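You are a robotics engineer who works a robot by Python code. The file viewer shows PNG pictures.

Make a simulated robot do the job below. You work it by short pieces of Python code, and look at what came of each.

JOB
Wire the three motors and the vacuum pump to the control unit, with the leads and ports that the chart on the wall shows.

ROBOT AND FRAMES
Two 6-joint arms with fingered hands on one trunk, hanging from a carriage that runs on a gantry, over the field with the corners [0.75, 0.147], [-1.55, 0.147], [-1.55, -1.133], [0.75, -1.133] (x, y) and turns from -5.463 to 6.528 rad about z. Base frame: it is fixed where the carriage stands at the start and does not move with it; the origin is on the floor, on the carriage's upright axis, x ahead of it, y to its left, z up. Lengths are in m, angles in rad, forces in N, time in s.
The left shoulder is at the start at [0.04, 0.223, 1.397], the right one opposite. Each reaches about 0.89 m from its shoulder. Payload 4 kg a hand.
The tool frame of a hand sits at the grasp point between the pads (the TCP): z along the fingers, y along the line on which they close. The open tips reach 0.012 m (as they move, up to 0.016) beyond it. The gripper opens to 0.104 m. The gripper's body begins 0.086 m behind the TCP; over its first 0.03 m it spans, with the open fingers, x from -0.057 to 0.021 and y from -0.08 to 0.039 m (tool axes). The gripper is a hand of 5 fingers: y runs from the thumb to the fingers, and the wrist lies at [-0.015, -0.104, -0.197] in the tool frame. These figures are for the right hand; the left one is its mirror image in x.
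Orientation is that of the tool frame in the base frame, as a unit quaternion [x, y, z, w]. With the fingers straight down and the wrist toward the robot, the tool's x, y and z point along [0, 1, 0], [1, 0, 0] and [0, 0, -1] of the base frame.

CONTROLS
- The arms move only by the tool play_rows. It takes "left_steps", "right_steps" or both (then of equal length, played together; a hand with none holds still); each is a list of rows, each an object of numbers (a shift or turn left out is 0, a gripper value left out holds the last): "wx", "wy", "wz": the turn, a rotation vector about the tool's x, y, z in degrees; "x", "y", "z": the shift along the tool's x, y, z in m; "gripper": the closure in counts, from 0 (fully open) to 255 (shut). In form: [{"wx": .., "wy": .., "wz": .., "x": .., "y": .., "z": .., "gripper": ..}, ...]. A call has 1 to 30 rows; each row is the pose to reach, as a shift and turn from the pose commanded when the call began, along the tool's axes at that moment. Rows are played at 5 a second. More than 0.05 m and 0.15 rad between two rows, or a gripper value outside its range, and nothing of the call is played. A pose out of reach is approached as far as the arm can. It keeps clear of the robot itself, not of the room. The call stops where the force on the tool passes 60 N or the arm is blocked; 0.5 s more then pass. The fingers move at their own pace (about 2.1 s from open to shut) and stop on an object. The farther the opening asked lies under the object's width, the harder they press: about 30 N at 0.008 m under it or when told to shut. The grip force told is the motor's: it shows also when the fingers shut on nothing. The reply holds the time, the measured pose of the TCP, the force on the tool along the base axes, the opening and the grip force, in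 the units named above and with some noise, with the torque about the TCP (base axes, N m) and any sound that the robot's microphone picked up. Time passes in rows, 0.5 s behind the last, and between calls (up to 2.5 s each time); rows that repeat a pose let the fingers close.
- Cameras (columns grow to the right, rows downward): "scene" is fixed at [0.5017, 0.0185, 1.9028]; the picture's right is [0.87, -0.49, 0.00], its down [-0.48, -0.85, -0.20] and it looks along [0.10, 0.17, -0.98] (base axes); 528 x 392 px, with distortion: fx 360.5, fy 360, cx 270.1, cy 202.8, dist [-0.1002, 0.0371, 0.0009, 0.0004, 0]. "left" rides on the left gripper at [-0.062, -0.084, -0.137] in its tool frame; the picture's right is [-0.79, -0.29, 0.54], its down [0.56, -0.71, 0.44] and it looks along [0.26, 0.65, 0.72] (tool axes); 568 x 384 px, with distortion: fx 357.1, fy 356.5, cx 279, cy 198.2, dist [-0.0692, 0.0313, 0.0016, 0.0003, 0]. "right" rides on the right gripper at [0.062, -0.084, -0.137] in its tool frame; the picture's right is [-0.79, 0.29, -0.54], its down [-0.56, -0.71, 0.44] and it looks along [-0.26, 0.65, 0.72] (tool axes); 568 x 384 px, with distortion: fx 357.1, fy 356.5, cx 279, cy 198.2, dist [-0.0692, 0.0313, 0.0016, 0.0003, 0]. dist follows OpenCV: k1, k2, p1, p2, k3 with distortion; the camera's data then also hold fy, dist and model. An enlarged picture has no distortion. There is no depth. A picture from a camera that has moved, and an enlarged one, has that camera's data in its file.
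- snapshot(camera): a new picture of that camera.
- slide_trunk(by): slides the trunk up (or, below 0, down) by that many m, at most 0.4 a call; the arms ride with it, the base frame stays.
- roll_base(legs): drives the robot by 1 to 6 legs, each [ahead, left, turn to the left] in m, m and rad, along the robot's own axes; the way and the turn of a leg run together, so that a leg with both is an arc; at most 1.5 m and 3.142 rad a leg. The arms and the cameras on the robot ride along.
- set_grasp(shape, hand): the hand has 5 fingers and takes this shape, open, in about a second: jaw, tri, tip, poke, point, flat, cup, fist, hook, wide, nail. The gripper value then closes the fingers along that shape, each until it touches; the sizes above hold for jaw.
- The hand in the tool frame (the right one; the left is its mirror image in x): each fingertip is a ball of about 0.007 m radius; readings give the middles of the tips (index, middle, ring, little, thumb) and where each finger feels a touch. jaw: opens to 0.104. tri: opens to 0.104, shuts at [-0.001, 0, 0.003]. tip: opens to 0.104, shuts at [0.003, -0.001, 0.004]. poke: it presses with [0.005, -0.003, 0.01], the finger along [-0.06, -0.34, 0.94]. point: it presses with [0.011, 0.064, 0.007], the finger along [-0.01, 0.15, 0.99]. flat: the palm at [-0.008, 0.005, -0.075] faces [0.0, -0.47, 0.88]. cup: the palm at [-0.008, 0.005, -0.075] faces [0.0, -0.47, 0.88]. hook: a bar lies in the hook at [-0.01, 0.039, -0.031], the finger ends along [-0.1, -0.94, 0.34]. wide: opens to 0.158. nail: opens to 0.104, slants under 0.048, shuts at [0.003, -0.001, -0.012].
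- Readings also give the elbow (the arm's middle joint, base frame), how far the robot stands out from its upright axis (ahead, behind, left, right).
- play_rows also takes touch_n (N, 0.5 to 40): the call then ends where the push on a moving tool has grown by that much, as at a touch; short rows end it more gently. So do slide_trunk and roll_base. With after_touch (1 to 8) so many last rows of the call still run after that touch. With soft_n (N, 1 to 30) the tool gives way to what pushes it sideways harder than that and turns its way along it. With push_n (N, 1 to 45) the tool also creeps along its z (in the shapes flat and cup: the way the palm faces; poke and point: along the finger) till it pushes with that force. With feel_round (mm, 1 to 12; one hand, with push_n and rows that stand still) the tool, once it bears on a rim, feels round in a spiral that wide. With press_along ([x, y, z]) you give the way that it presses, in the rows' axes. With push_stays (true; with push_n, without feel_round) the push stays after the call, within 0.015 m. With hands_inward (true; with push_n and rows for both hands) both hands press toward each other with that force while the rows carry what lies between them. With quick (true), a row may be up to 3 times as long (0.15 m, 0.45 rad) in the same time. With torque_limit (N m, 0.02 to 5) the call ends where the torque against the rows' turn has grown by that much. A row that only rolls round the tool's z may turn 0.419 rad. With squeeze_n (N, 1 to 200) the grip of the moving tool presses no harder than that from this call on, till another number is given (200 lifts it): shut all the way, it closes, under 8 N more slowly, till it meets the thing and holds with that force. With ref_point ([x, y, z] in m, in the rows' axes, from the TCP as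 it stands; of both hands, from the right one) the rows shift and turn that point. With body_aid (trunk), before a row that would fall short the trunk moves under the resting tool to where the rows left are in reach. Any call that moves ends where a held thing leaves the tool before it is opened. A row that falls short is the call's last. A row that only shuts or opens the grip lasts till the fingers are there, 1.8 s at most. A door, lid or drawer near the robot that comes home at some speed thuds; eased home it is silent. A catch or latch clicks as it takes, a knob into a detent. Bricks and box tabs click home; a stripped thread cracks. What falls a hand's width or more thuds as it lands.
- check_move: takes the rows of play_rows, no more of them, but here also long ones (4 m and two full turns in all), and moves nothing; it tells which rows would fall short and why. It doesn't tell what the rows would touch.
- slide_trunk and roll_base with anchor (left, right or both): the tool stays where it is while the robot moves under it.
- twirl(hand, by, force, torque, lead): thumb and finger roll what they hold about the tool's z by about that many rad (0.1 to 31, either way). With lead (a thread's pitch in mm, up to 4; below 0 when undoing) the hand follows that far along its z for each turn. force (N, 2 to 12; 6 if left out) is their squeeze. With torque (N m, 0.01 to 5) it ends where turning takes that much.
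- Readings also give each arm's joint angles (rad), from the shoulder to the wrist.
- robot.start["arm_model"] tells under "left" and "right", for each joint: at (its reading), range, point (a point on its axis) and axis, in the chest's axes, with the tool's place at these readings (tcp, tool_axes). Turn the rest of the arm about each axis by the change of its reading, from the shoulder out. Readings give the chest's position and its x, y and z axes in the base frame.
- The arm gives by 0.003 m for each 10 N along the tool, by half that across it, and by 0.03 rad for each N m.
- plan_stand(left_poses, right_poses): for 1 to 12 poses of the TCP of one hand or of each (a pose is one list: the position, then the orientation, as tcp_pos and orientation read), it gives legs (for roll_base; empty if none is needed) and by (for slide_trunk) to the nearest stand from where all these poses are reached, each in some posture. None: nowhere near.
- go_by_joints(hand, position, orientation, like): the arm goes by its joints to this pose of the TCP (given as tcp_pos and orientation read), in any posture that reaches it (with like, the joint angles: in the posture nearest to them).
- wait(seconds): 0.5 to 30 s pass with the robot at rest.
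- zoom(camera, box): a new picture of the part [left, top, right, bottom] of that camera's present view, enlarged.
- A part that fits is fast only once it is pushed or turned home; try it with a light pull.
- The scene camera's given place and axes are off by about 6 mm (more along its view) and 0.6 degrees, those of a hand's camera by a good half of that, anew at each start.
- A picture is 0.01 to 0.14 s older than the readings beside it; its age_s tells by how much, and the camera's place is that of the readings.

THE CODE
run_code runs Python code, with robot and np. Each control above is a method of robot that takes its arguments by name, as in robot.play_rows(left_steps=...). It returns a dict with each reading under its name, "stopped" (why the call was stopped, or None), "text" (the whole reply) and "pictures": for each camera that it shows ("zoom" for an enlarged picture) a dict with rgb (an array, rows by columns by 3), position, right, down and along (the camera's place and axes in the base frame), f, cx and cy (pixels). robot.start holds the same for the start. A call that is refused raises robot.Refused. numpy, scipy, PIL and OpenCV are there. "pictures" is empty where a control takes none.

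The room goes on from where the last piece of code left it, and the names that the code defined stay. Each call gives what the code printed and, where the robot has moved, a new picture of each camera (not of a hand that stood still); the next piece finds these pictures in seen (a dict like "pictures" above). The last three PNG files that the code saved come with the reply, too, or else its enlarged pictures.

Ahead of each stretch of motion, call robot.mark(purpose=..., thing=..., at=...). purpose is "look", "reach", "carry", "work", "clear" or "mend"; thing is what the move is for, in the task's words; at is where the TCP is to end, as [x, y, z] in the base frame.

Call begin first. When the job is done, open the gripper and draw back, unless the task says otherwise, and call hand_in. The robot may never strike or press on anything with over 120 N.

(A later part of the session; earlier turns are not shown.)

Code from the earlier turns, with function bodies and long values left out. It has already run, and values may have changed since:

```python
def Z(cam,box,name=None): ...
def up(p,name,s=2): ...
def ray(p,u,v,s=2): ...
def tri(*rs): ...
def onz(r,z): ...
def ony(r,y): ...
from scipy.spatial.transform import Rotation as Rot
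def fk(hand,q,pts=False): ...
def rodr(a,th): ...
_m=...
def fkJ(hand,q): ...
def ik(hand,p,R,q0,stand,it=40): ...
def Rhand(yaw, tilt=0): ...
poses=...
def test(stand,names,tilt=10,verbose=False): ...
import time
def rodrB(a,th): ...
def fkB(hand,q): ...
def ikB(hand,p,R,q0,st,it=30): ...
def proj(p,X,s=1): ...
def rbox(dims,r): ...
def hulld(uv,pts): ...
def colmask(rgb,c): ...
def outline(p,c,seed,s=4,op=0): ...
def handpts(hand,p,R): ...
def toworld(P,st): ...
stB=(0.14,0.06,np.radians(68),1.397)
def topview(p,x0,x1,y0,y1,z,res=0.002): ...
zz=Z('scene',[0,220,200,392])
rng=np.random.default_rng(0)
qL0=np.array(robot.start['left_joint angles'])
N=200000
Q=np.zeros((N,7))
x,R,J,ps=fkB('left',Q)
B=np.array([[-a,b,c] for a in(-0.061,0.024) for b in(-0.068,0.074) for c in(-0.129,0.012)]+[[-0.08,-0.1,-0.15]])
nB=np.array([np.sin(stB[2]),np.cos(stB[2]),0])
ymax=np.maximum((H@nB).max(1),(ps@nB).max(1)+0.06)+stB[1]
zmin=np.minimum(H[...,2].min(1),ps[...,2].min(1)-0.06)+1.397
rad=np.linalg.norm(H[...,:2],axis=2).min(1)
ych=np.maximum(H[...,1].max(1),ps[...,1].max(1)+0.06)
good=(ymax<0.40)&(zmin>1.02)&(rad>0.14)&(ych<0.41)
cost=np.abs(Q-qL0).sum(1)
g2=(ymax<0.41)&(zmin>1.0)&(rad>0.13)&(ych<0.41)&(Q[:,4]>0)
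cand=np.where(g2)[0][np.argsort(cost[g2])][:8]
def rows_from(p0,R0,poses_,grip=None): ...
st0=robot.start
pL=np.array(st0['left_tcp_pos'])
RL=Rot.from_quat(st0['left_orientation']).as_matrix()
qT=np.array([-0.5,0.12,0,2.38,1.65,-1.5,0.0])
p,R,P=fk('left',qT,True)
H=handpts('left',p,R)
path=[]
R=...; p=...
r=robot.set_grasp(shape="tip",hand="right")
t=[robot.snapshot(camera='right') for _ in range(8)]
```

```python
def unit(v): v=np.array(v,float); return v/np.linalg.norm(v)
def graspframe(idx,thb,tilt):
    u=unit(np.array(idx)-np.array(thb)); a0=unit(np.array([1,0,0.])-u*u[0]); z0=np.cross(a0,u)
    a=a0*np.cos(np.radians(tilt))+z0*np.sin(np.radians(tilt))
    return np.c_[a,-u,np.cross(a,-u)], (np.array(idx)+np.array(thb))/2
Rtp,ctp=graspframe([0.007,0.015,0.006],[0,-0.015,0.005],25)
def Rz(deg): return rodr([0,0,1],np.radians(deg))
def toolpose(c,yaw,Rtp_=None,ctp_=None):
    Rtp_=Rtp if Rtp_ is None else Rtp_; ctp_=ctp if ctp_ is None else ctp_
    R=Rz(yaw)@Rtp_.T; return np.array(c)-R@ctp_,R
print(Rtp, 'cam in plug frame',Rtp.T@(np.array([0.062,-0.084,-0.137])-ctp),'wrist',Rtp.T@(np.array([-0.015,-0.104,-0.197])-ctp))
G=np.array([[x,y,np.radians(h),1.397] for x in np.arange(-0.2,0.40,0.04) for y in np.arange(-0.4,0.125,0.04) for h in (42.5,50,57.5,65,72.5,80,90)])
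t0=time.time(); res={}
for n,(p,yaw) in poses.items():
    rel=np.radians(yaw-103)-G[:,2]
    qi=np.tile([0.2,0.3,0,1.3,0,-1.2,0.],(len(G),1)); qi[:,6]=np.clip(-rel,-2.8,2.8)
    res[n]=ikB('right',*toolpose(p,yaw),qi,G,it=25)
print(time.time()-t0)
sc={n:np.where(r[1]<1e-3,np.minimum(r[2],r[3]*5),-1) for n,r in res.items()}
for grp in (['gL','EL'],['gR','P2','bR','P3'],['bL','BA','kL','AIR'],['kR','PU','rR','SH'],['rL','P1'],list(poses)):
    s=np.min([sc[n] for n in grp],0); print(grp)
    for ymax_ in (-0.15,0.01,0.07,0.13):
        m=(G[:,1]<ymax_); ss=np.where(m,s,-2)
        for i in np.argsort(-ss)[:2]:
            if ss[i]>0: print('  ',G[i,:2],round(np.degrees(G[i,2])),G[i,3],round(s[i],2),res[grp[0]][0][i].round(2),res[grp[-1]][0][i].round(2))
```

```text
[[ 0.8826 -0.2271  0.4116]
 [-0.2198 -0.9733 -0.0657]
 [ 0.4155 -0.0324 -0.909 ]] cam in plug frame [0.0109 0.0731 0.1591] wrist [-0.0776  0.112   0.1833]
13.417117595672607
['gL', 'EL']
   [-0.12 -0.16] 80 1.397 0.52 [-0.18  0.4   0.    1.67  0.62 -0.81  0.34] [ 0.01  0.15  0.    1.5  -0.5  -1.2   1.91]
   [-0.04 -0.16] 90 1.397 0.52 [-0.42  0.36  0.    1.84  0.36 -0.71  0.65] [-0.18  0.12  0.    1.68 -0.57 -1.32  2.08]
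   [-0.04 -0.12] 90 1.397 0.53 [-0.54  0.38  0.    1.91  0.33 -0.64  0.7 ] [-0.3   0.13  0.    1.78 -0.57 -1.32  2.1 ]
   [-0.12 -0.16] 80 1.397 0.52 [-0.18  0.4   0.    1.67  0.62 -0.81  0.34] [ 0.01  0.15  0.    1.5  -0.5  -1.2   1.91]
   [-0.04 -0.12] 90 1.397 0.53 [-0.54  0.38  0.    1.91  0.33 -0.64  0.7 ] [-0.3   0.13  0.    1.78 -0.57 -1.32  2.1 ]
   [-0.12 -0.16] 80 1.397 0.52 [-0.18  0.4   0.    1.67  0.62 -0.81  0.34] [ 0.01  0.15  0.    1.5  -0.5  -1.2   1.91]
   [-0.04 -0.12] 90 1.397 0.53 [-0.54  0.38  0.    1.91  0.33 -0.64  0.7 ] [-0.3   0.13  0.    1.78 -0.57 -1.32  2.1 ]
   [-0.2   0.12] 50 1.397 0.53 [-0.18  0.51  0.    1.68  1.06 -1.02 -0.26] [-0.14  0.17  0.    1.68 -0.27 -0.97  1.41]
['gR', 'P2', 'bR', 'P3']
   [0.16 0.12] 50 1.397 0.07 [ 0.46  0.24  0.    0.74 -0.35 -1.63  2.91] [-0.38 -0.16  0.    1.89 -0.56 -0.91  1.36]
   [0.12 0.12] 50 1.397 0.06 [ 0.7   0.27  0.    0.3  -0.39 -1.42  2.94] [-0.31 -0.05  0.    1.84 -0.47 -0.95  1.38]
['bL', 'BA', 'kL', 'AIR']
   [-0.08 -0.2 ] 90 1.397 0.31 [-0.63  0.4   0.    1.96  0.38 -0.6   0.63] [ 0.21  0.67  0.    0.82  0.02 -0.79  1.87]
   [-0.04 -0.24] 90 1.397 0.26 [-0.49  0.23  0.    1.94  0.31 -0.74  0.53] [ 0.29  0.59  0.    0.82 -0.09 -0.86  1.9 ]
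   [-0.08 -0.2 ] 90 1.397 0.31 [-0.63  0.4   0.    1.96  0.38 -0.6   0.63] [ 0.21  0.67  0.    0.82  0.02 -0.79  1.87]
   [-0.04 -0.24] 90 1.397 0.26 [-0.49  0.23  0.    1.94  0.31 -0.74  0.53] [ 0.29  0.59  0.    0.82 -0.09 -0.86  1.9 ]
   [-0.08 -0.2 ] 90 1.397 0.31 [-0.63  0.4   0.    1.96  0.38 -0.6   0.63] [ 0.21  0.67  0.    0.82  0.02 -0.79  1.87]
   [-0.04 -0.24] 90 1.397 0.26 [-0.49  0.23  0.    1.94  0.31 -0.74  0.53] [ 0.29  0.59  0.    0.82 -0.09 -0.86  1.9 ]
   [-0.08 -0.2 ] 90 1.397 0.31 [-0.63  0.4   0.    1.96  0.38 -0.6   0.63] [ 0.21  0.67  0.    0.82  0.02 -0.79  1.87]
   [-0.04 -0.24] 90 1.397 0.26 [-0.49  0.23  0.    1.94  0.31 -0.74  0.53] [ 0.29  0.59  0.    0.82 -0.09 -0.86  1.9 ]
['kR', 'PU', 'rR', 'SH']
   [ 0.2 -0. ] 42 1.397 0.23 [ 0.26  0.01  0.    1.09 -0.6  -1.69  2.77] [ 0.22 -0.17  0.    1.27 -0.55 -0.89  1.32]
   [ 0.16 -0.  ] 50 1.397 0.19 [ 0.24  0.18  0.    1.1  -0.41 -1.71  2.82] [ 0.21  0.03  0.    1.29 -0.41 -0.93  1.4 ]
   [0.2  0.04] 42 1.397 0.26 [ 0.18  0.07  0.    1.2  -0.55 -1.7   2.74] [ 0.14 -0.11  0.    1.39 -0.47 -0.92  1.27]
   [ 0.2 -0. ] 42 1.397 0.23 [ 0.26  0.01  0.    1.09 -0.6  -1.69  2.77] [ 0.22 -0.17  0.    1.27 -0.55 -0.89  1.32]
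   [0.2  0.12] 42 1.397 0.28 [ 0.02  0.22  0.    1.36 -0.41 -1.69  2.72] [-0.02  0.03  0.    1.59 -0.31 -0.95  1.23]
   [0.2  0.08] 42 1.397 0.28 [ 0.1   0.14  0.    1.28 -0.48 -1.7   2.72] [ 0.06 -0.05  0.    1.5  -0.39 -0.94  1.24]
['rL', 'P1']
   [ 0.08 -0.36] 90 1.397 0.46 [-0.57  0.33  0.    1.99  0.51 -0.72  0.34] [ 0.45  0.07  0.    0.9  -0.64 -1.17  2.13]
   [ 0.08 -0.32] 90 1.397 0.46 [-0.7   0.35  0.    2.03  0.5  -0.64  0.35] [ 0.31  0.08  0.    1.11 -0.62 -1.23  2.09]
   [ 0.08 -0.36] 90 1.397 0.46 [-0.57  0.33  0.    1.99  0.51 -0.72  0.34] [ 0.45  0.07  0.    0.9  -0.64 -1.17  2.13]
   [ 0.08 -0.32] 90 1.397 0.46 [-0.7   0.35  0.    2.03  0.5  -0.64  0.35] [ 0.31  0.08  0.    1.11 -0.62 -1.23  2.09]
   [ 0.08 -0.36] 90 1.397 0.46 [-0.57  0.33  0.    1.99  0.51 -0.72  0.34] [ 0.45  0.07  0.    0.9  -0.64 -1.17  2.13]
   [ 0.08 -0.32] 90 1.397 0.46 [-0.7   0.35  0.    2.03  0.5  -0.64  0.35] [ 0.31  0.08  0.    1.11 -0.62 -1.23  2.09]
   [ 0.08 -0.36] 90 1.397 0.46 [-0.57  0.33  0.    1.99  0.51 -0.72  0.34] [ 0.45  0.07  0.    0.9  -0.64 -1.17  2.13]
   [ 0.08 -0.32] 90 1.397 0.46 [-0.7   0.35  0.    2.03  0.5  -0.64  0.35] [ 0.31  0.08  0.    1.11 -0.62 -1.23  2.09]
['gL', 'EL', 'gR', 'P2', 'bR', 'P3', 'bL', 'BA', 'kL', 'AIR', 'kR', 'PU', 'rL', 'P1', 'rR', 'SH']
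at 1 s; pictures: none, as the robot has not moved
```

```python
G=np.array([[x,y,np.radians(h),z] for x in np.arange(0.04,0.45,0.04) for y in np.arange(-0.2,0.145,0.04) for h in (20,27.5,35,42.5,50,57.5,65) for z in (1.33,1.397,1.46)])
t0=time.time()
for tilt in (15,22):
    Rt,ct=graspframe([0.007,0.015,0.006],[0,-0.015,0.005],tilt)
    res={}
    for n in ['gR','P2','bR','P3','kR','PU','rR','SH']:
        p,yaw=poses[n]
        rel=np.radians(yaw-103)-G[:,2]
        qi=np.tile([0.2,0.3,0,1.3,0,-1.2,0.],(len(G),1)); qi[:,6]=np.clip(-rel,-2.8,2.8)
        res[n]=ikB('right',*toolpose(p,yaw,Rt,ct),qi,G,it=25)
    sc={n:np.where(r[1]<1e-3,np.minimum(r[2],r[3]*5),-1) for n,r in res.items()}
    print('TILT',tilt)
    for grp in (['gR'],['gR','P2'],['bR','P3'],['gR','P2','bR','P3'],['kR','PU','rR','SH']):
        s=np.min([sc[n] for n in grp],0); print(grp)
        for ymax_ in (-0.03,0.05,0.13):
            m=(G[:,1]<ymax_); ss=np.where(m,s,-2)
            for i in np.argsort(-ss)[:1]:
                if ss[i]>0: print('  ',G[i,:2],round(np.degrees(G[i,2])),G[i,3],round(s[i],2),res[grp[0]][0][i].round(2),res[grp[-1]][0][i].round(2))
print(time.time()-t0)
```

```text
TILT 15
['gR']
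   [ 0.16 -0.04] 58 1.33 0.1 [ 0.85  0.22  0.    0.36 -0.26 -1.74  2.9 ] [ 0.85  0.22  0.    0.36 -0.26 -1.74  2.9 ]
   [0.12 0.04] 58 1.33 0.21 [ 0.71  0.36  0.    0.55 -0.18 -1.78  2.78] [ 0.71  0.36  0.    0.55 -0.18 -1.78  2.78]
   [0.16 0.08] 42 1.33 0.24 [ 0.76  0.11  0.    0.54 -0.4  -1.76  2.75] [ 0.76  0.11  0.    0.54 -0.4  -1.76  2.75]
['gR', 'P2']
   [0.12 0.  ] 65 1.33 0.16 [ 0.64  0.45  0.    0.61 -0.06 -1.82  2.84] [-0.17 -0.24  0.    1.94 -0.77 -1.36  1.37]
   [0.08 0.12] 65 1.33 0.21 [ 0.4   0.66  0.    0.79  0.15 -1.8   2.76] [-0.48  0.14  0.    2.17 -0.47 -1.39  1.55]
['bR', 'P3']
   [ 0.08 -0.04] 58 1.33 0.2 [ 0.64  0.35  0.    0.66 -0.19 -1.81  2.74] [ 0.14 -0.13  0.    1.62 -0.65 -1.34  1.33]
   [0.04 0.04] 58 1.33 0.24 [ 0.59  0.5   0.    0.65 -0.1  -1.73  2.66] [ 0.    0.09  0.    1.79 -0.43 -1.37  1.34]
   [0.12 0.12] 50 1.397 0.28 [ 0.31  0.39  0.    0.94 -0.12 -1.72  2.7 ] [-0.23 -0.11  0.    1.8  -0.6  -1.09  1.29]
['gR', 'P2', 'bR', 'P3']
   [0.16 0.  ] 65 1.397 0.03 [ 0.59  0.38  0.    0.51 -0.07 -1.68  2.92] [-0.18 -0.15  0.    1.73 -0.74 -1.22  1.54]
   [0.12 0.12] 58 1.397 0.14 [ 0.6   0.43  0.    0.44 -0.12 -1.56  2.78] [-0.34  0.02  0.    1.87 -0.54 -1.15  1.46]
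['kR', 'PU', 'rR', 'SH']
   [ 0.2  -0.04] 50 1.397 0.16 [ 0.3   0.12  0.    1.08 -0.37 -1.85  2.74] [ 0.3  -0.13  0.    1.17 -0.66 -1.06  1.41]
   [0.24 0.04] 50 1.46 0.21 [ 0.08  0.16  0.    1.15 -0.3  -1.71  2.79] [ 0.06 -0.09  0.    1.28 -0.67 -0.93  1.47]
   [0.24 0.12] 42 1.46 0.28 [ 0.05  0.18  0.    1.18 -0.34 -1.64  2.69] [-0.02 -0.09  0.    1.39 -0.6  -0.88  1.31]
TILT 22
['gR']
   [ 0.12 -0.04] 65 1.33 0.05 [ 0.74  0.37  0.    0.45 -0.21 -1.71  2.96] [ 0.74  0.37  0.    0.45 -0.21 -1.71  2.96]
   [0.2  0.04] 42 1.33 0.15 [ 0.63 -0.01  0.    0.75 -0.54 -1.82  2.86] [ 0.63 -0.01  0.    0.75 -0.54 -1.82  2.86]
   [0.2  0.12] 28 1.33 0.23 [ 0.7  -0.15  0.    0.61 -0.69 -1.69  2.77] [ 0.7  -0.15  0.    0.61 -0.69 -1.69  2.77]
['gR', 'P2']
   [ 0.12 -0.04] 65 1.33 0.05 [ 0.74  0.37  0.    0.45 -0.21 -1.71  2.96] [-0.13 -0.25  0.    1.88 -0.75 -1.26  1.46]
   [0.08 0.04] 65 1.33 0.14 [ 0.61  0.51  0.    0.57 -0.11 -1.7   2.86] [-0.3   0.    0.    2.05 -0.53 -1.31  1.52]
   [0.08 0.12] 58 1.33 0.22 [ 0.55  0.48  0.    0.7  -0.15 -1.71  2.78] [-0.41  0.02  0.    2.13 -0.46 -1.23  1.43]
['bR', 'P3']
   [ 0.08 -0.04] 58 1.33 0.18 [ 0.56  0.33  0.    0.78 -0.26 -1.8   2.83] [ 0.08 -0.11  0.    1.68 -0.57 -1.25  1.38]
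   [0.04 0.04] 58 1.33 0.25 [ 0.49  0.48  0.    0.8  -0.14 -1.73  2.75] [-0.06  0.14  0.    1.83 -0.35 -1.28  1.42]
   [0.04 0.12] 50 1.33 0.33 [ 0.48  0.46  0.    0.82 -0.2  -1.68  2.66] [-0.13  0.15  0.    1.91 -0.27 -1.24  1.31]
['gR', 'P2', 'bR', 'P3']
   [ 0.12 -0.04] 65 1.33 0.01 [ 0.74  0.37  0.    0.45 -0.21 -1.71  2.96] [-0.07 -0.07  0.    1.84 -0.59 -1.32  1.49]
   [0.12 0.  ] 58 1.33 0.05 [ 0.79  0.28  0.    0.4  -0.31 -1.67  2.92] [-0.08 -0.17  0.    1.85 -0.62 -1.24  1.35]
   [0.08 0.12] 58 1.33 0.15 [ 0.55  0.48  0.    0.7  -0.15 -1.71  2.78] [-0.35  0.23  0.    2.06 -0.31 -1.26  1.52]
['kR', 'PU', 'rR', 'SH']
   [ 0.2  -0.04] 50 1.397 0.19 [ 0.25  0.09  0.    1.12 -0.46 -1.79  2.81] [ 0.25 -0.1   0.    1.24 -0.58 -0.97  1.43]
   [0.2  0.04] 42 1.397 0.27 [ 0.2   0.08  0.    1.18 -0.51 -1.73  2.7 ] [ 0.16 -0.13  0.    1.37 -0.52 -0.95  1.26]
   [0.2  0.12] 42 1.397 0.28 [ 0.04  0.23  0.    1.34 -0.37 -1.73  2.68] [ 0.    0.01  0.    1.58 -0.35 -0.99  1.21]
16.815149784088135
at 1 s; pictures: none, as the robot has not moved
```

```python
stB=(0.12,0.12,np.radians(57),1.36)
N=300000
Q=np.zeros((N,7)); Q[:,0]=rng.uniform(-1.05,0.6,N); Q[:,1]=rng.uniform(-0.1,1.6,N); Q[:,3]=rng.uniform(0.6,2.4,N); Q[:,4]=rng.uniform(-2.0,2.0,N); Q[:,5]=rng.uniform(-1.85,-0.6,N); Q[:,6]=rng.uniform(-0.5,0.5,N)
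x,R,J,ps=fkB('left',Q)
H=np.einsum('nij,kj->nki',R,B)+x[:,None]
nB=np.array([np.sin(stB[2]),np.cos(stB[2]),0])
ymax=np.maximum((H@nB).max(1),(ps@nB).max(1)+0.06)+stB[1]
zmin=np.minimum(H[...,2].min(1),ps[...,2].min(1)-0.06)+stB[3]
rad=np.linalg.norm(H[...,:2],axis=2).min(1)
ych=np.maximum(H[...,1].max(1),ps[...,1].max(1)+0.06)
good=(ymax<0.41)&(zmin>1.0)&(rad>0.14)
cost=np.abs(Q-qL0).sum(1)
print(good.sum())
for key in (cost,ych):
  for i in np.where(good)[0][np.argsort(key[good])][:8]: print(Q[i].round(2),x[i].round(3),'wrist',ps[i,4].round(2),round(ymax[i],3),round(zmin[i],3),round(rad[i],3),round(ych[i],3))
  print()
```

```text
0
at 1 s; pictures: none, as the robot has not moved
```

```python
for hdg in (57,65):
  nB=np.array([np.sin(np.radians(hdg)),np.cos(np.radians(hdg)),0])
  npm=np.maximum((H@nB).max(1),(ps@nB).max(1)+0.055)
  zr=np.minimum(H[...,2].min(1),ps[...,2].min(1)-0.055)
  for zl in (-0.3,-0.35,-0.4,-0.45,-0.5):
    g=(zr>zl)&(rad>0.14)
    i=np.where(g)[0][np.argmin(npm[g])]
    print(hdg,zl,Q[i].round(2),x[i].round(2),'wrist',ps[i,4].round(2),'np',npm[i].round(3))
```

```text
57 -0.3 [-0.99  1.52  0.    2.39 -1.98 -0.83  0.47] [ 0.32  0.21 -0.15] wrist [ 0.14  0.32 -0.2 ] np 0.432
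57 -0.35 [-1.01 -0.04  0.    2.4  -1.99 -1.75 -0.22] [ 0.01  0.39 -0.15] wrist [ 0.07  0.19 -0.24] np 0.328
57 -0.4 [-1.05  0.83  0.    0.63  0.58 -1.66  0.21] [-0.42  0.68 -0.26] wrist [-0.21  0.73 -0.33] np 0.271
57 -0.45 [-1.05  0.71  0.    0.61  0.44 -1.36 -0.13] [-0.48  0.68 -0.31] wrist [-0.26  0.68 -0.36] np 0.21
57 -0.5 [-1.03  0.66  0.    0.71  0.36 -1.72 -0.15] [-0.44  0.63 -0.29] wrist [-0.24  0.65 -0.4 ] np 0.21
65 -0.3 [-1.03  1.2   0.    0.62  0.19 -1.62  0.49] [-0.2   0.89 -0.13] wrist [-0.01  0.82 -0.24] np 0.391
65 -0.35 [-1.01 -0.04  0.    2.4  -1.99 -1.75 -0.22] [ 0.01  0.39 -0.15] wrist [ 0.07  0.19 -0.24] np 0.296
65 -0.4 [-1.05  0.83  0.    0.63  0.58 -1.66  0.21] [-0.42  0.68 -0.26] wrist [-0.21  0.73 -0.33] np 0.185
65 -0.45 [-1.01  0.76  0.    0.68 -0.35 -1.36 -0.34] [-0.3   0.82 -0.28] wrist [-0.17  0.67 -0.39] np 0.185
65 -0.5 [-1.01  0.55  0.    0.72 -0.29 -1.79 -0.37] [-0.37  0.66 -0.28] wrist [-0.24  0.58 -0.44] np 0.185
at 1 s; pictures: none, as the robot has not moved
```

```python
G=np.array([[x,y,np.radians(h),z] for x in np.arange(-0.1,0.62,0.06) for y in np.arange(-0.45,0.06,0.06) for h in (50,60,70,80,90,100,110) for z in (1.397,1.48)])
t0=time.time()
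Rt,ct=graspframe([0.007,0.015,0.006],[0,-0.015,0.005],20)
resF={}
for n,(p,yaw) in poses.items():
    rel=np.radians(yaw-103)-G[:,2]
    qi=np.tile([0.2,0.2,0,1.3,2.5,1.2,0.],(len(G),1)); qi[:,6]=np.clip(-rel-np.pi,-2.8,2.8)
    resF[n]=ikB('right',*toolpose(p,yaw,Rt,ct),qi,G,it=25)
scF={n:np.where(r[1]<1e-3,np.minimum(r[2],r[3]*5),-1) for n,r in resF.items()}
for grp in (['gR'],['gR','P2'],['bR','P3'],['gR','P2','bR','P3'],['kR','PU','rR','SH'],['gL','EL'],['bL','BA','kL'],['kL','AIR'],['rL','P1']):
    s=np.min([scF[n] for n in grp],0); print(grp)
    for ymax_ in (-0.2,0.06):
        m=(G[:,1]<ymax_); ss=np.where(m,s,-2)
        for i in np.argsort(-ss)[:1]:
            if ss[i]>0: print('  ',G[i,:2],round(np.degrees(G[i,2])),G[i,3],round(s[i],2),resF[grp[0]][0][i].round(2),resF[grp[-1]][0][i].round(2))
print(time.time()-t0)
```

```text
['gR']
   [ 0.44 -0.21] 60 1.397 0.08 [ 0.75 -0.1   0.    0.46  2.78  1.83  0.12] [ 0.75 -0.1   0.    0.46  2.78  1.83  0.12]
   [ 0.44 -0.03] 50 1.48 0.18 [ 0.26 -0.09  0.    1.03  2.64  1.82 -0.1 ] [ 0.26 -0.09  0.    1.03  2.64  1.82 -0.1 ]
['gR', 'P2']
   [0.2  0.03] 50 1.397 0.02 [ 0.6   0.29  0.    0.73  2.85  1.76 -0.38] [-0.37 -0.3   0.    2.03  2.49  1.07 -1.97]
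['bR', 'P3']
   [ 0.26 -0.21] 60 1.397 0.03 [ 0.63  0.15  0.    0.71  2.82  1.86 -0.17] [ 0.24 -0.37  0.    1.38  2.24  1.22 -1.6 ]
   [ 0.2  -0.09] 50 1.397 0.09 [ 0.54  0.19  0.    0.87  2.78  1.84 -0.37] [ 0.03 -0.31  0.    1.65  2.41  1.14 -1.88]
['gR', 'P2', 'bR', 'P3']
['kR', 'PU', 'rR', 'SH']
   [ 0.44 -0.21] 60 1.48 0.09 [ 0.22 -0.11  0.    1.06  2.64  1.85 -0.07] [ 0.33 -0.31  0.    1.    2.19  1.06 -1.33]
   [ 0.38 -0.09] 50 1.48 0.1 [ 0.07 -0.03  0.    1.3   2.61  1.82 -0.3 ] [ 0.08 -0.26  0.    1.35  2.35  0.96 -1.66]
['gL', 'EL']
   [ 0.38 -0.33] 110 1.48 0.19 [ 0.17 -0.14  0.    1.13  2.62  0.7  -1.98] [ 0.58 -0.17  0.    0.66  2.34  1.49 -0.59]
   [0.14 0.03] 110 1.48 0.21 [-0.95  0.08  0.    1.88  2.54  0.37 -1.66] [-0.78 -0.01  0.    2.03  2.46  1.4  -0.7 ]
['bL', 'BA', 'kL']
   [ 0.26 -0.27] 110 1.48 0.13 [-0.39 -0.15  0.    1.65  2.73  0.62 -2.17] [-0.56 -0.24  0.    1.72  2.68  0.5  -2.23]
   [ 0.2  -0.15] 110 1.48 0.14 [-0.73 -0.12  0.    1.82  2.71  0.45 -2.1 ] [-0.88 -0.22  0.    1.82  2.61  0.28 -2.11]
['kL', 'AIR']
   [ 0.32 -0.39] 100 1.48 0.07 [-0.15 -0.34  0.    1.37  2.65  0.56 -2.37] [ 0.55  0.25  0.    0.68  2.65  1.17 -0.99]
   [ 0.32 -0.39] 100 1.48 0.07 [-0.15 -0.34  0.    1.37  2.65  0.56 -2.37] [ 0.55  0.25  0.    0.68  2.65  1.17 -0.99]
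['rL', 'P1']
   [ 0.38 -0.21] 110 1.48 0.06 [-0.87 -0.32  0.    1.73  2.8   0.17 -2.49] [-0.05 -0.08  0.    1.57  2.39  1.61 -0.87]
   [0.08 0.03] 60 1.48 0.2 [-0.94  0.48  0.    1.83  1.31 -0.47 -0.84] [-0.26  0.09  0.    1.74  2.66  1.07 -1.56]
10.773706436157227
at 1 s; pictures: none, as the robot has not moved
```

```python
TILT=20
Rtp,ctp=graspframe([0.007,0.015,0.006],[0,-0.015,0.005],TILT)
stA=(-0.04,-0.2,np.radians(88),1.397)
pH,RH=toolpose([0.31,0.12,0.97],160)
qH,e,m_,sv=ik('right',pH,RH,[0,0.3,0,1.7,0.3,-0.8,0.5],stA); print(qH,e,m_,sv)
qT=np.array([-0.45,0.05,0,2.38,1.9,-1.4,0.0])
qR0=np.array(r0q:=robot.start['right_joint angles'])
n=22
ss=np.linspace(0,1,n+1)[1:]; sm=0.5*ss+0.5*(3*ss**2-2*ss**3)
pathL=[];pathR=[]
for s in sm:
    p,R,P=fk('left',qL0+(qT-qL0)*s,True); pathL.append((p+[0,0,1.397],R)); Hl=handpts('left',p,R)
    p2,R2=fk('right',qR0+(qH-qR0)*s); pathR.append((p2+[0,0,1.397],R2))
    print((p+[0,0,1.397]).round(3),(Hl[:,2].min()+1.397).round(3),Hl[:,1].max().round(3),(p2+[0,0,1.397]).round(3))
def stepsize(path,p0,R0):
    ds=[];dr=[]
    for p,R in path:
        ds.append(np.linalg.norm(p-p0)); dr.append(Rot.from_matrix(R0.T@R).magnitude()); p0,R0=p,R
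    return round(max(ds),4),round(max(dr),4)
pR=np.array(st0['right_tcp_pos']); RR=Rot.from_quat(st0['right_orientation']).as_matrix()
print(stepsize(pathL,pL,RL),stepsize(pathR,pR,RR))
rowsL=rows_from(pL,RL,pathL); rowsR=rows_from(pR,RR,pathR,np.linspace(0,160,n))
print(robot.check_move(left_steps=rowsL,right_steps=rowsR)['text'])
cam0=dict(robot.start['pictures']['right'])
TC=np.array([0.062,-0.084,-0.137]); RC0=RR.T@np.c_[cam0['right'],cam0['down'],cam0['along']]
print(RR.T@(cam0['position']-pR),RC0)
def simcam(p,R):
    c={k:cam0[k] for k in('f','fy','cx','cy','dist')}; c['position']=p+R@TC; A=R@RC0; c['right'],c['down'],c['along']=A.T; return c
ports0={'BA':0.284,'EL':0.384,'P1':0.505,'P2':0.558,'P3':0.611,'AIR':0.664,'SH':0.785,'PU':0.885}
for c,yw in (([0.31,0.12,0.97],160),([0.294,0.19,0.88],169),([0.384,0.17,0.87],90),([0.384,0.21,0.86],90)):
    cm=simcam(*toolpose(c,yw)); print({k:proj(cm,[x_,0.255,0.86])[0].round().tolist() for k,x_ in ports0.items()},proj(cm,[0.29,0.207,0.83]).round())
```

```text
[-0.6481  0.6161  0.      2.3509  0.1061 -1.0234  1.1823] 4.690076799250209e-06 0.16234927591378234 0.051869388024676215
[0.557 0.262 1.112] 1.098 0.329 [ 0.606 -0.208  1.143]
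[0.552 0.25  1.102] 1.085 0.325 [ 0.601 -0.22   1.129]
[0.545 0.235 1.09 ] 1.071 0.319 [ 0.594 -0.233  1.113]
[0.536 0.219 1.079] 1.056 0.312 [ 0.585 -0.248  1.096]
[0.525 0.201 1.068] 1.042 0.304 [ 0.574 -0.264  1.079]
[0.511 0.182 1.058] 1.027 0.295 [ 0.562 -0.28   1.062]
[0.495 0.162 1.049] 1.013 0.284 [ 0.547 -0.295  1.046]
[0.477 0.141 1.043] 1.002 0.272 [ 0.532 -0.311  1.031]
[0.457 0.12  1.039] 0.992 0.26 [ 0.515 -0.325  1.018]
[0.435 0.1   1.039] 0.986 0.246 [ 0.498 -0.338  1.007]
[0.411 0.081 1.041] 0.982 0.232 [ 0.481 -0.348  0.998]
[0.387 0.064 1.046] 0.982 0.218 [ 0.463 -0.357  0.99 ]
[0.362 0.048 1.054] 0.985 0.205 [ 0.446 -0.363  0.985]
[0.338 0.035 1.064] 0.991 0.191 [ 0.429 -0.367  0.98 ]
[0.315 0.024 1.076] 1.0 0.182 [ 0.413 -0.369  0.977]
[0.293 0.016 1.09 ] 1.011 0.184 [ 0.398 -0.368  0.975]
[0.273 0.009 1.105] 1.023 0.186 [ 0.383 -0.366  0.974]
[0.255 0.005 1.12 ] 1.037 0.189 [ 0.37  -0.362  0.973]
[0.239 0.003 1.134] 1.051 0.191 [ 0.358 -0.358  0.973]
[0.226 0.002 1.148] 1.064 0.194 [ 0.347 -0.353  0.973]
[0.214 0.002 1.16 ] 1.073 0.196 [ 0.337 -0.348  0.974]
[0.205 0.003 1.17 ] 1.077 0.198 [ 0.33  -0.343  0.974]
(np.float64(0.0302), 0.1085) (np.float64(0.0266), 0.0522)
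every row is in reach
left fingertips at the last pose, as now bent (base frame): [[0.244, -0.024, 1.204], [0.251, -0.032, 1.186], [0.26, -0.034, 1.167], [0.275, -0.024, 1.142], [0.158, 0.028, 1.144]]
right fingertips at the last pose, as now bent (base frame): [[0.385, -0.363, 0.972], [0.316, -0.363, 1.011], [0.304, -0.376, 1.013], [0.292, -0.388, 1.013], [0.28, -0.312, 0.975]]
[ 0.0613 -0.0829 -0.1387] [[-0.7898 -0.5571 -0.2567]
 [ 0.2868 -0.7053  0.6483]
 [-0.5423  0.4384  0.7167]]
{'BA': [177.0, 186.0], 'EL': [281.0, 179.0], 'P1': [384.0, 173.0], 'P2': [421.0, 170.0], 'P3': [456.0, 168.0], 'AIR': [487.0, 166.0], 'SH': [548.0, 162.0], 'PU': [591.0, 160.0]} [[189. 248.]]
{'BA': [234.0, 187.0], 'EL': [378.0, 195.0], 'P1': [513.0, 203.0], 'P2': [561.0, 206.0], 'P3': [606.0, 209.0], 'AIR': [647.0, 211.0], 'SH': [736.0, 217.0], 'PU': [810.0, 221.0]} [[240. 279.]]
{'BA': [-44.0, 535.0], 'EL': [87.0, 249.0], 'P1': [159.0, 92.0], 'P2': [179.0, 50.0], 'P3': [195.0, 17.0], 'AIR': [208.0, -9.0], 'SH': [229.0, -53.0], 'PU': [242.0, -79.0]} [[134. 504.]]
{'BA': [87.0, 546.0], 'EL': [171.0, 255.0], 'P1': [218.0, 94.0], 'P2': [232.0, 51.0], 'P3': [242.0, 18.0], 'AIR': [250.0, -8.0], 'SH': [264.0, -53.0], 'PU': [272.0, -79.0]} [[233. 516.]]
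at 1 s; pictures: scene
```

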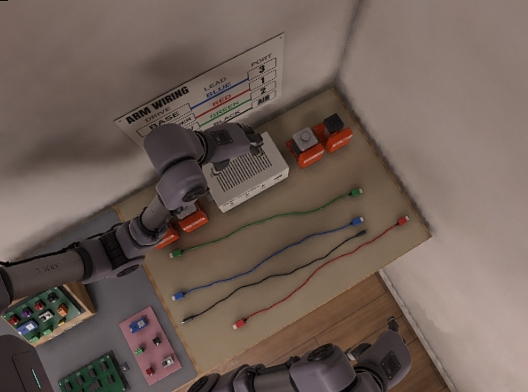

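```python
b=onz(ray(zz,481,411),0.818); print(b,onz(ray(zz,436,290),0.818))
o,d=ray(zz,345,288); top=o+d*(b[0]-o[0])/d[0]; print(top)
o,d=ray(zz,462,416); print(o+d*(b[0]-o[0])/d[0])
stA=(-0.06,-0.25,np.radians(88),1.397)
pH,RH=toolpose([0.31,0.11,0.95],160)
qH,e,m_,sv=ik('right',pH,RH,[0,0.3,0,1.7,0.3,-0.8,0.5],stA); print(qH,e,m_,sv)
for n_ in ('gL','EL'): print(ik('right',*toolpose(*poses[n_]),qH,stA))
print([ (fk('left',qL0+(qT-qL0)*s,True)[2][3]+[0,0,1.397]).round(3).tolist() for s in (0.4,0.6,0.8,1)])
```

```text
[-0.0057  0.1721  0.818 ] [-0.0005  0.2607  0.818 ]
[-0.0057  0.2685  0.9132]
[-0.0057  0.1717  0.8441]
[-0.4915  0.5784  0.      2.2066  0.1913 -1.0224  1.074 ] 9.63744884673255e-07 0.3066252323399796 0.07477418681883685
(array([-0.089 ,  0.2611,  0.    ,  1.6126,  0.2977, -0.8469,  0.5018]), np.float64(0.00011455369282600471), np.float64(0.6625412913509048), np.float64(0.12134318275874748))
(array([ 0.1697,  0.099 ,  0.    ,  1.3234, -0.5694, -1.3416,  1.9659]), np.float64(3.014157746571886e-06), np.float64(0.5004567431118919), np.float64(0.12898108376597148))
[[0.109, 0.23, 1.059], [0.045, 0.234, 1.052], [-0.02, 0.237, 1.057], [-0.082, 0.24, 1.074]]
at 1 s; pictures: none, as the robot has not moved
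```

```python
n=20
ss=np.linspace(0,1,n+1)[1:]; sm=0.5*ss+0.5*(3*ss**2-2*ss**3)
pathL=[(lambda a:(a[0]+[0,0,1.397],a[1]))(fk('left',qL0+(qT-qL0)*s)) for s in sm]
pathR=[(lambda a:(a[0]+[0,0,1.397],a[1]))(fk('right',qR0+(qH-qR0)*s)) for s in sm]
print(stepsize(pathL,pL,RL),stepsize(pathR,pR,RR))
robot.mark(purpose="reach",thing="left plug of the green lead",at=[0.31,0.11,0.95])
r=robot.play_rows(left_steps=rows_from(pL,RL,pathL),right_steps=rows_from(pR,RR,pathR,np.linspace(8,165,n)))
print(r['text']); print(pathR[-1][0],Rot.from_matrix(pathR[-1][1]).as_quat())
LOG=[r]
```

```text
(np.float64(0.0333), 0.1193) (np.float64(0.0269), 0.0516)
clock: 5.4
left_tcp_pos: [0.2027, 0.0043, 1.1708]
left_orientation: [0.657, 0.182, -0.55, 0.482]
left_ft_force: [-0.8, -0.1, 0.6]
left_moment: [-0.02, 0.01, 0.02]
left_width: 0.1038
left_finger_force: 0.1
left_shape: jaw
left_fingertips: [[-0.0106, 0.058, 0.0029], [0.01, 0.0583, 0.0045], [0.0307, 0.0591, -0.0005], [0.0549, 0.0553, -0.0186], [0.0002, -0.059, 0.0021]]
left_joint angles: [-0.456, 0.056, 0.0, 2.384, 1.906, -1.396, -0.003]
left_elbow: [-0.0847, 0.2408, 1.0753]
right_tcp_pos: [0.3701, -0.3612, 0.9526]
right_orientation: [0.86, 0.482, 0.135, -0.103]
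right_ft_force: [-1.0, -0.9, 0.3]
right_moment: [0.02, 0.01, -0.05]
right_width: 0.0367
right_finger_force: 0.0
right_shape: tip
right_fingertips: [[0.0079, 0.024, 0.0038], [-0.0097, -0.0032, -0.0472], [-0.0265, -0.007, -0.0548], [-0.0418, -0.0109, -0.0615], [-0.0004, -0.0253, 0.0025]]
right_joint angles: [-0.487, 0.571, 0.0, 2.206, 0.19, -1.028, 1.066]
right_elbow: [-0.0694, -0.4094, 1.1279]
left joints allow a turn about the tool's z of: [1.396, -0.349]
right joints allow a turn about the tool's z of: [1.222, -0.873]
trunk travel left (down, up): [-0.65, 0.15]
robot x, y, heading: [-0.0007, 0.0022, 0.002]
stands out: [0.418, 0.148, 0.292, 0.484]
chest position: [-0.0008, -0.0008, 1.3964]
chest axes: [[1.0, 0.0, 0.0002], [0.0, 1.0, -0.0001], [-0.0002, 0.0001, 1.0]]
[ 0.3702 -0.3617  0.954 ] [ 0.8595  0.4818  0.1359 -0.1032]
at 5 s; pictures: scene, right, left
```

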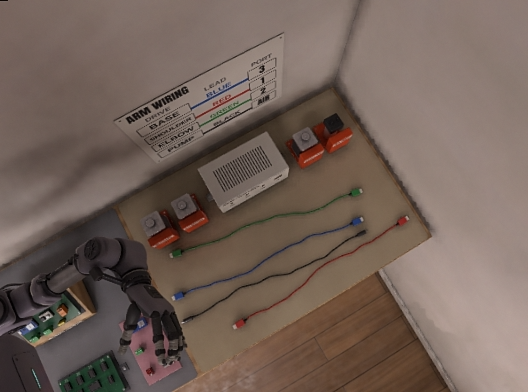

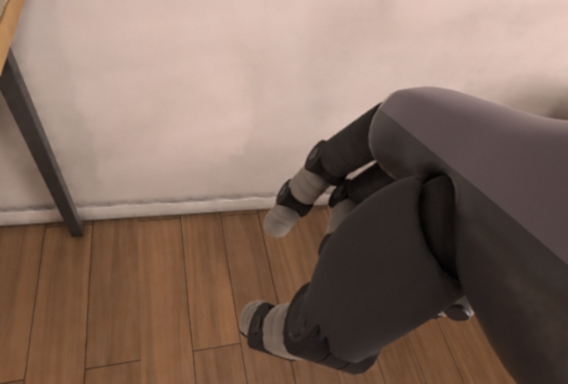

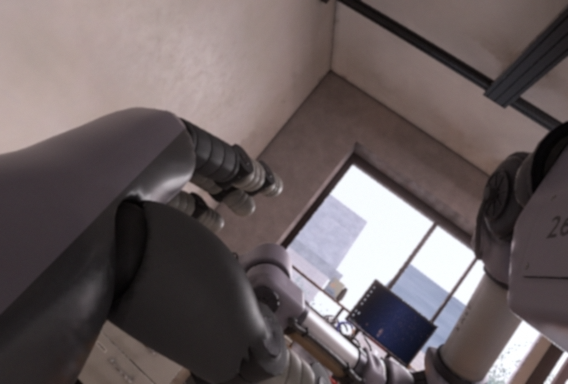

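```python
zc=Z('scene',[105,25,295,170]); up(zc,'a.png')
zu=Z('scene',[210,155,298,220]); zl=Z('scene',[135,190,223,255]); zr_=Z('scene',[280,105,368,170])
def leg_to(cur,tgt):
    th=tgt[2]-cur[2]; d=rodr([0,0,1],-cur[2])[:2,:2]@(np.array(tgt[:2])-np.array(cur[:2]))
    if abs(th)>1e-4:
        V=np.array([[np.sin(th),-(1-np.cos(th))],[1-np.cos(th),np.sin(th)]])/th; d=np.linalg.solve(V,d)
    return [float(d[0]),float(d[1]),float(th)]
lg=leg_to([0,0,0],stA); print(lg)
r=robot.roll_base(legs=[lg]); print(r['text']); LOG.append(r)
```

```text
[-0.2397000293061947, -0.15273085602575998, 1.53588974175501]
clock: 9.7
left_tcp_pos: [-0.0574, -0.0465, 1.1699]
left_orientation: [0.346, 0.588, -0.062, 0.729]
left_ft_force: [0.3, 0.7, -0.2]
left_moment: [-0.03, -0.04, 0.01]
left_width: 0.1038
left_finger_force: 0.0
left_shape: jaw
left_fingertips: [[-0.0106, 0.058, 0.0029], [0.01, 0.0583, 0.0045], [0.0307, 0.0591, -0.0005], [0.0549, 0.0553, -0.0186], [0.0002, -0.059, 0.0021]]
left_joint angles: [-0.456, 0.054, 0.0, 2.382, 1.904, -1.4, -0.003]
left_elbow: [-0.3057, -0.3252, 1.0764]
right_tcp_pos: [0.3134, 0.1085, 0.9529]
right_orientation: [0.283, 0.944, 0.025, -0.168]
right_ft_force: [0.0, -0.4, 0.0]
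right_moment: [0.02, -0.02, -0.01]
right_width: 0.0372
right_finger_force: 0.2
right_shape: tip
right_fingertips: [[0.0079, 0.024, 0.0038], [-0.0101, -0.0038, -0.0469], [-0.0265, -0.007, -0.0548], [-0.0418, -0.0109, -0.0615], [0.0002, -0.0261, 0.0026]]
right_joint angles: [-0.487, 0.571, 0.0, 2.206, 0.19, -1.028, 1.065]
right_elbow: [0.3432, -0.3306, 1.1258]
trunk travel left (down, up): [-0.65, 0.15]
robot x, y, heading: [-0.0603, -0.2512, 1.539]
stands out: [0.418, 0.147, 0.291, 0.483]
chest position: [-0.0605, -0.2491, 1.3963]
chest axes: [[0.0338, 0.9994, 0.0], [-0.9994, 0.0338, 0.0001], [0.0001, -0.0001, 1.0]]
cut short: leg 1
at 10 s; pictures: scene, right, left, a.png
```

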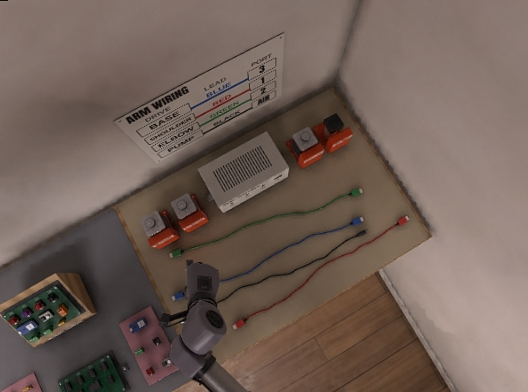

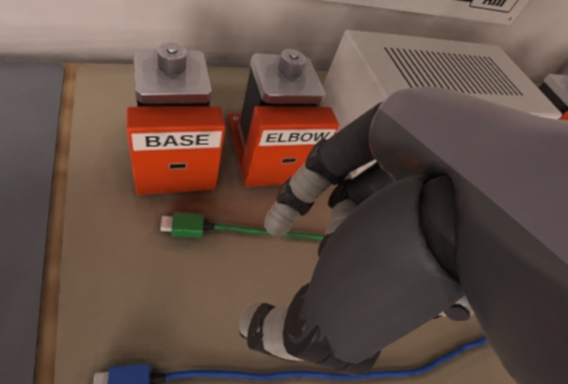

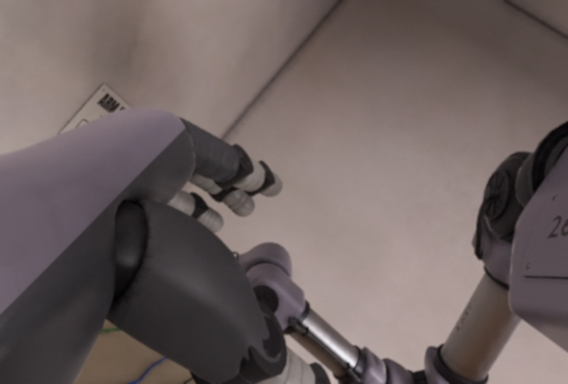

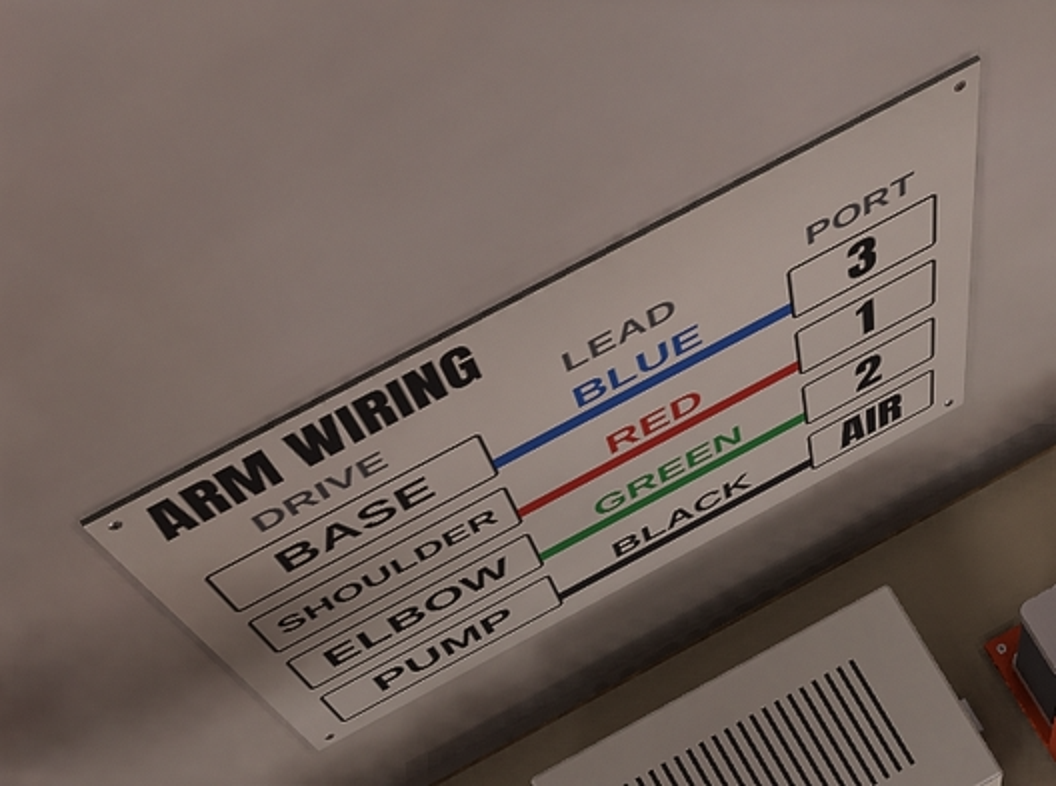

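```python
def pose_of(r,h='right'): return np.array(r[h+'_tcp_pos']),Rot.from_quat(r[h+'_orientation']).as_matrix()
def campose(p): return np.array(p['position']),np.c_[p['right'],p['down'],p['along']]
def mount(r):
    p,R=pose_of(r); c,A=campose(r['pictures']['right']); return R.T@(c-p),np.degrees(Rot.from_matrix(RC0.T@R.T@A).as_rotvec())
print(mount(robot.start),mount(LOG[0]))
V1=dict(full=robot.snapshot(camera='right')['pictures']['right'])
p,R=pose_of(LOG[1]); print(R.T@(V1['full']['position']-p))
V1['ba']=Z('right',[115,100,255,200]); up(V1['ba'],'a.png')
V1['el']=Z('right',[235,100,375,200]); up(V1['el'],'b.png')
V1['g']=Z('right',[140,192,236,257]); up(V1['g'],'c.png')
V1['b']=Z('right',[75,319,171,384])
```

```text
Traceback (most recent call last):
  File "code25", line 6, in <module>
    print(mount(robot.start),mount(LOG[0]))
                             ~~~~~^^^^^^^^
  File "code25", line 5, in mount
    p,R=pose_of(r); c,A=campose(r['pictures']['right']); return R.T@(c-p),np.degrees(Rot.from_matrix(RC0.T@R.T@A).as_rotvec())
                                ~~~~~~~~~~~~~^^^^^^^^^
KeyError: 'right'
at 10 s; pictures: none, as the robot has not moved
```

```python
V1=dict(full=robot.snapshot(camera='right')['pictures']['right'])
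def mount(r,pic):
    p,R=pose_of(r); c,A=campose(pic); return R.T@(c-p),np.degrees(Rot.from_matrix(RC0.T@R.T@A).as_rotvec())
print(mount(robot.start,cam0),mount(LOG[1],V1['full']), LOG[1]['right_orientation'],LOG[1]['right_tcp_pos'],LOG[0]['pictures'].keys())
V1['ba']=Z('right',[115,100,255,200]); up(V1['ba'],'a.png')
V1['el']=Z('right',[235,100,375,200]); up(V1['el'],'b.png')
V1['g']=Z('right',[140,192,236,257]); up(V1['g'],'c.png')
V1['b']=Z('right',[75,319,171,384])
```

```text
(array([ 0.0613, -0.0829, -0.1387]), array([-0., -0.,  0.])) (array([ 0.0626, -0.0843, -0.1376]), array([-0.0446, -0.0193, -0.0957])) [0.283, 0.944, 0.025, -0.168] [0.3134, 0.1085, 0.9529] dict_keys([])
at 10 s; pictures: a.png, b.png, c.png
```

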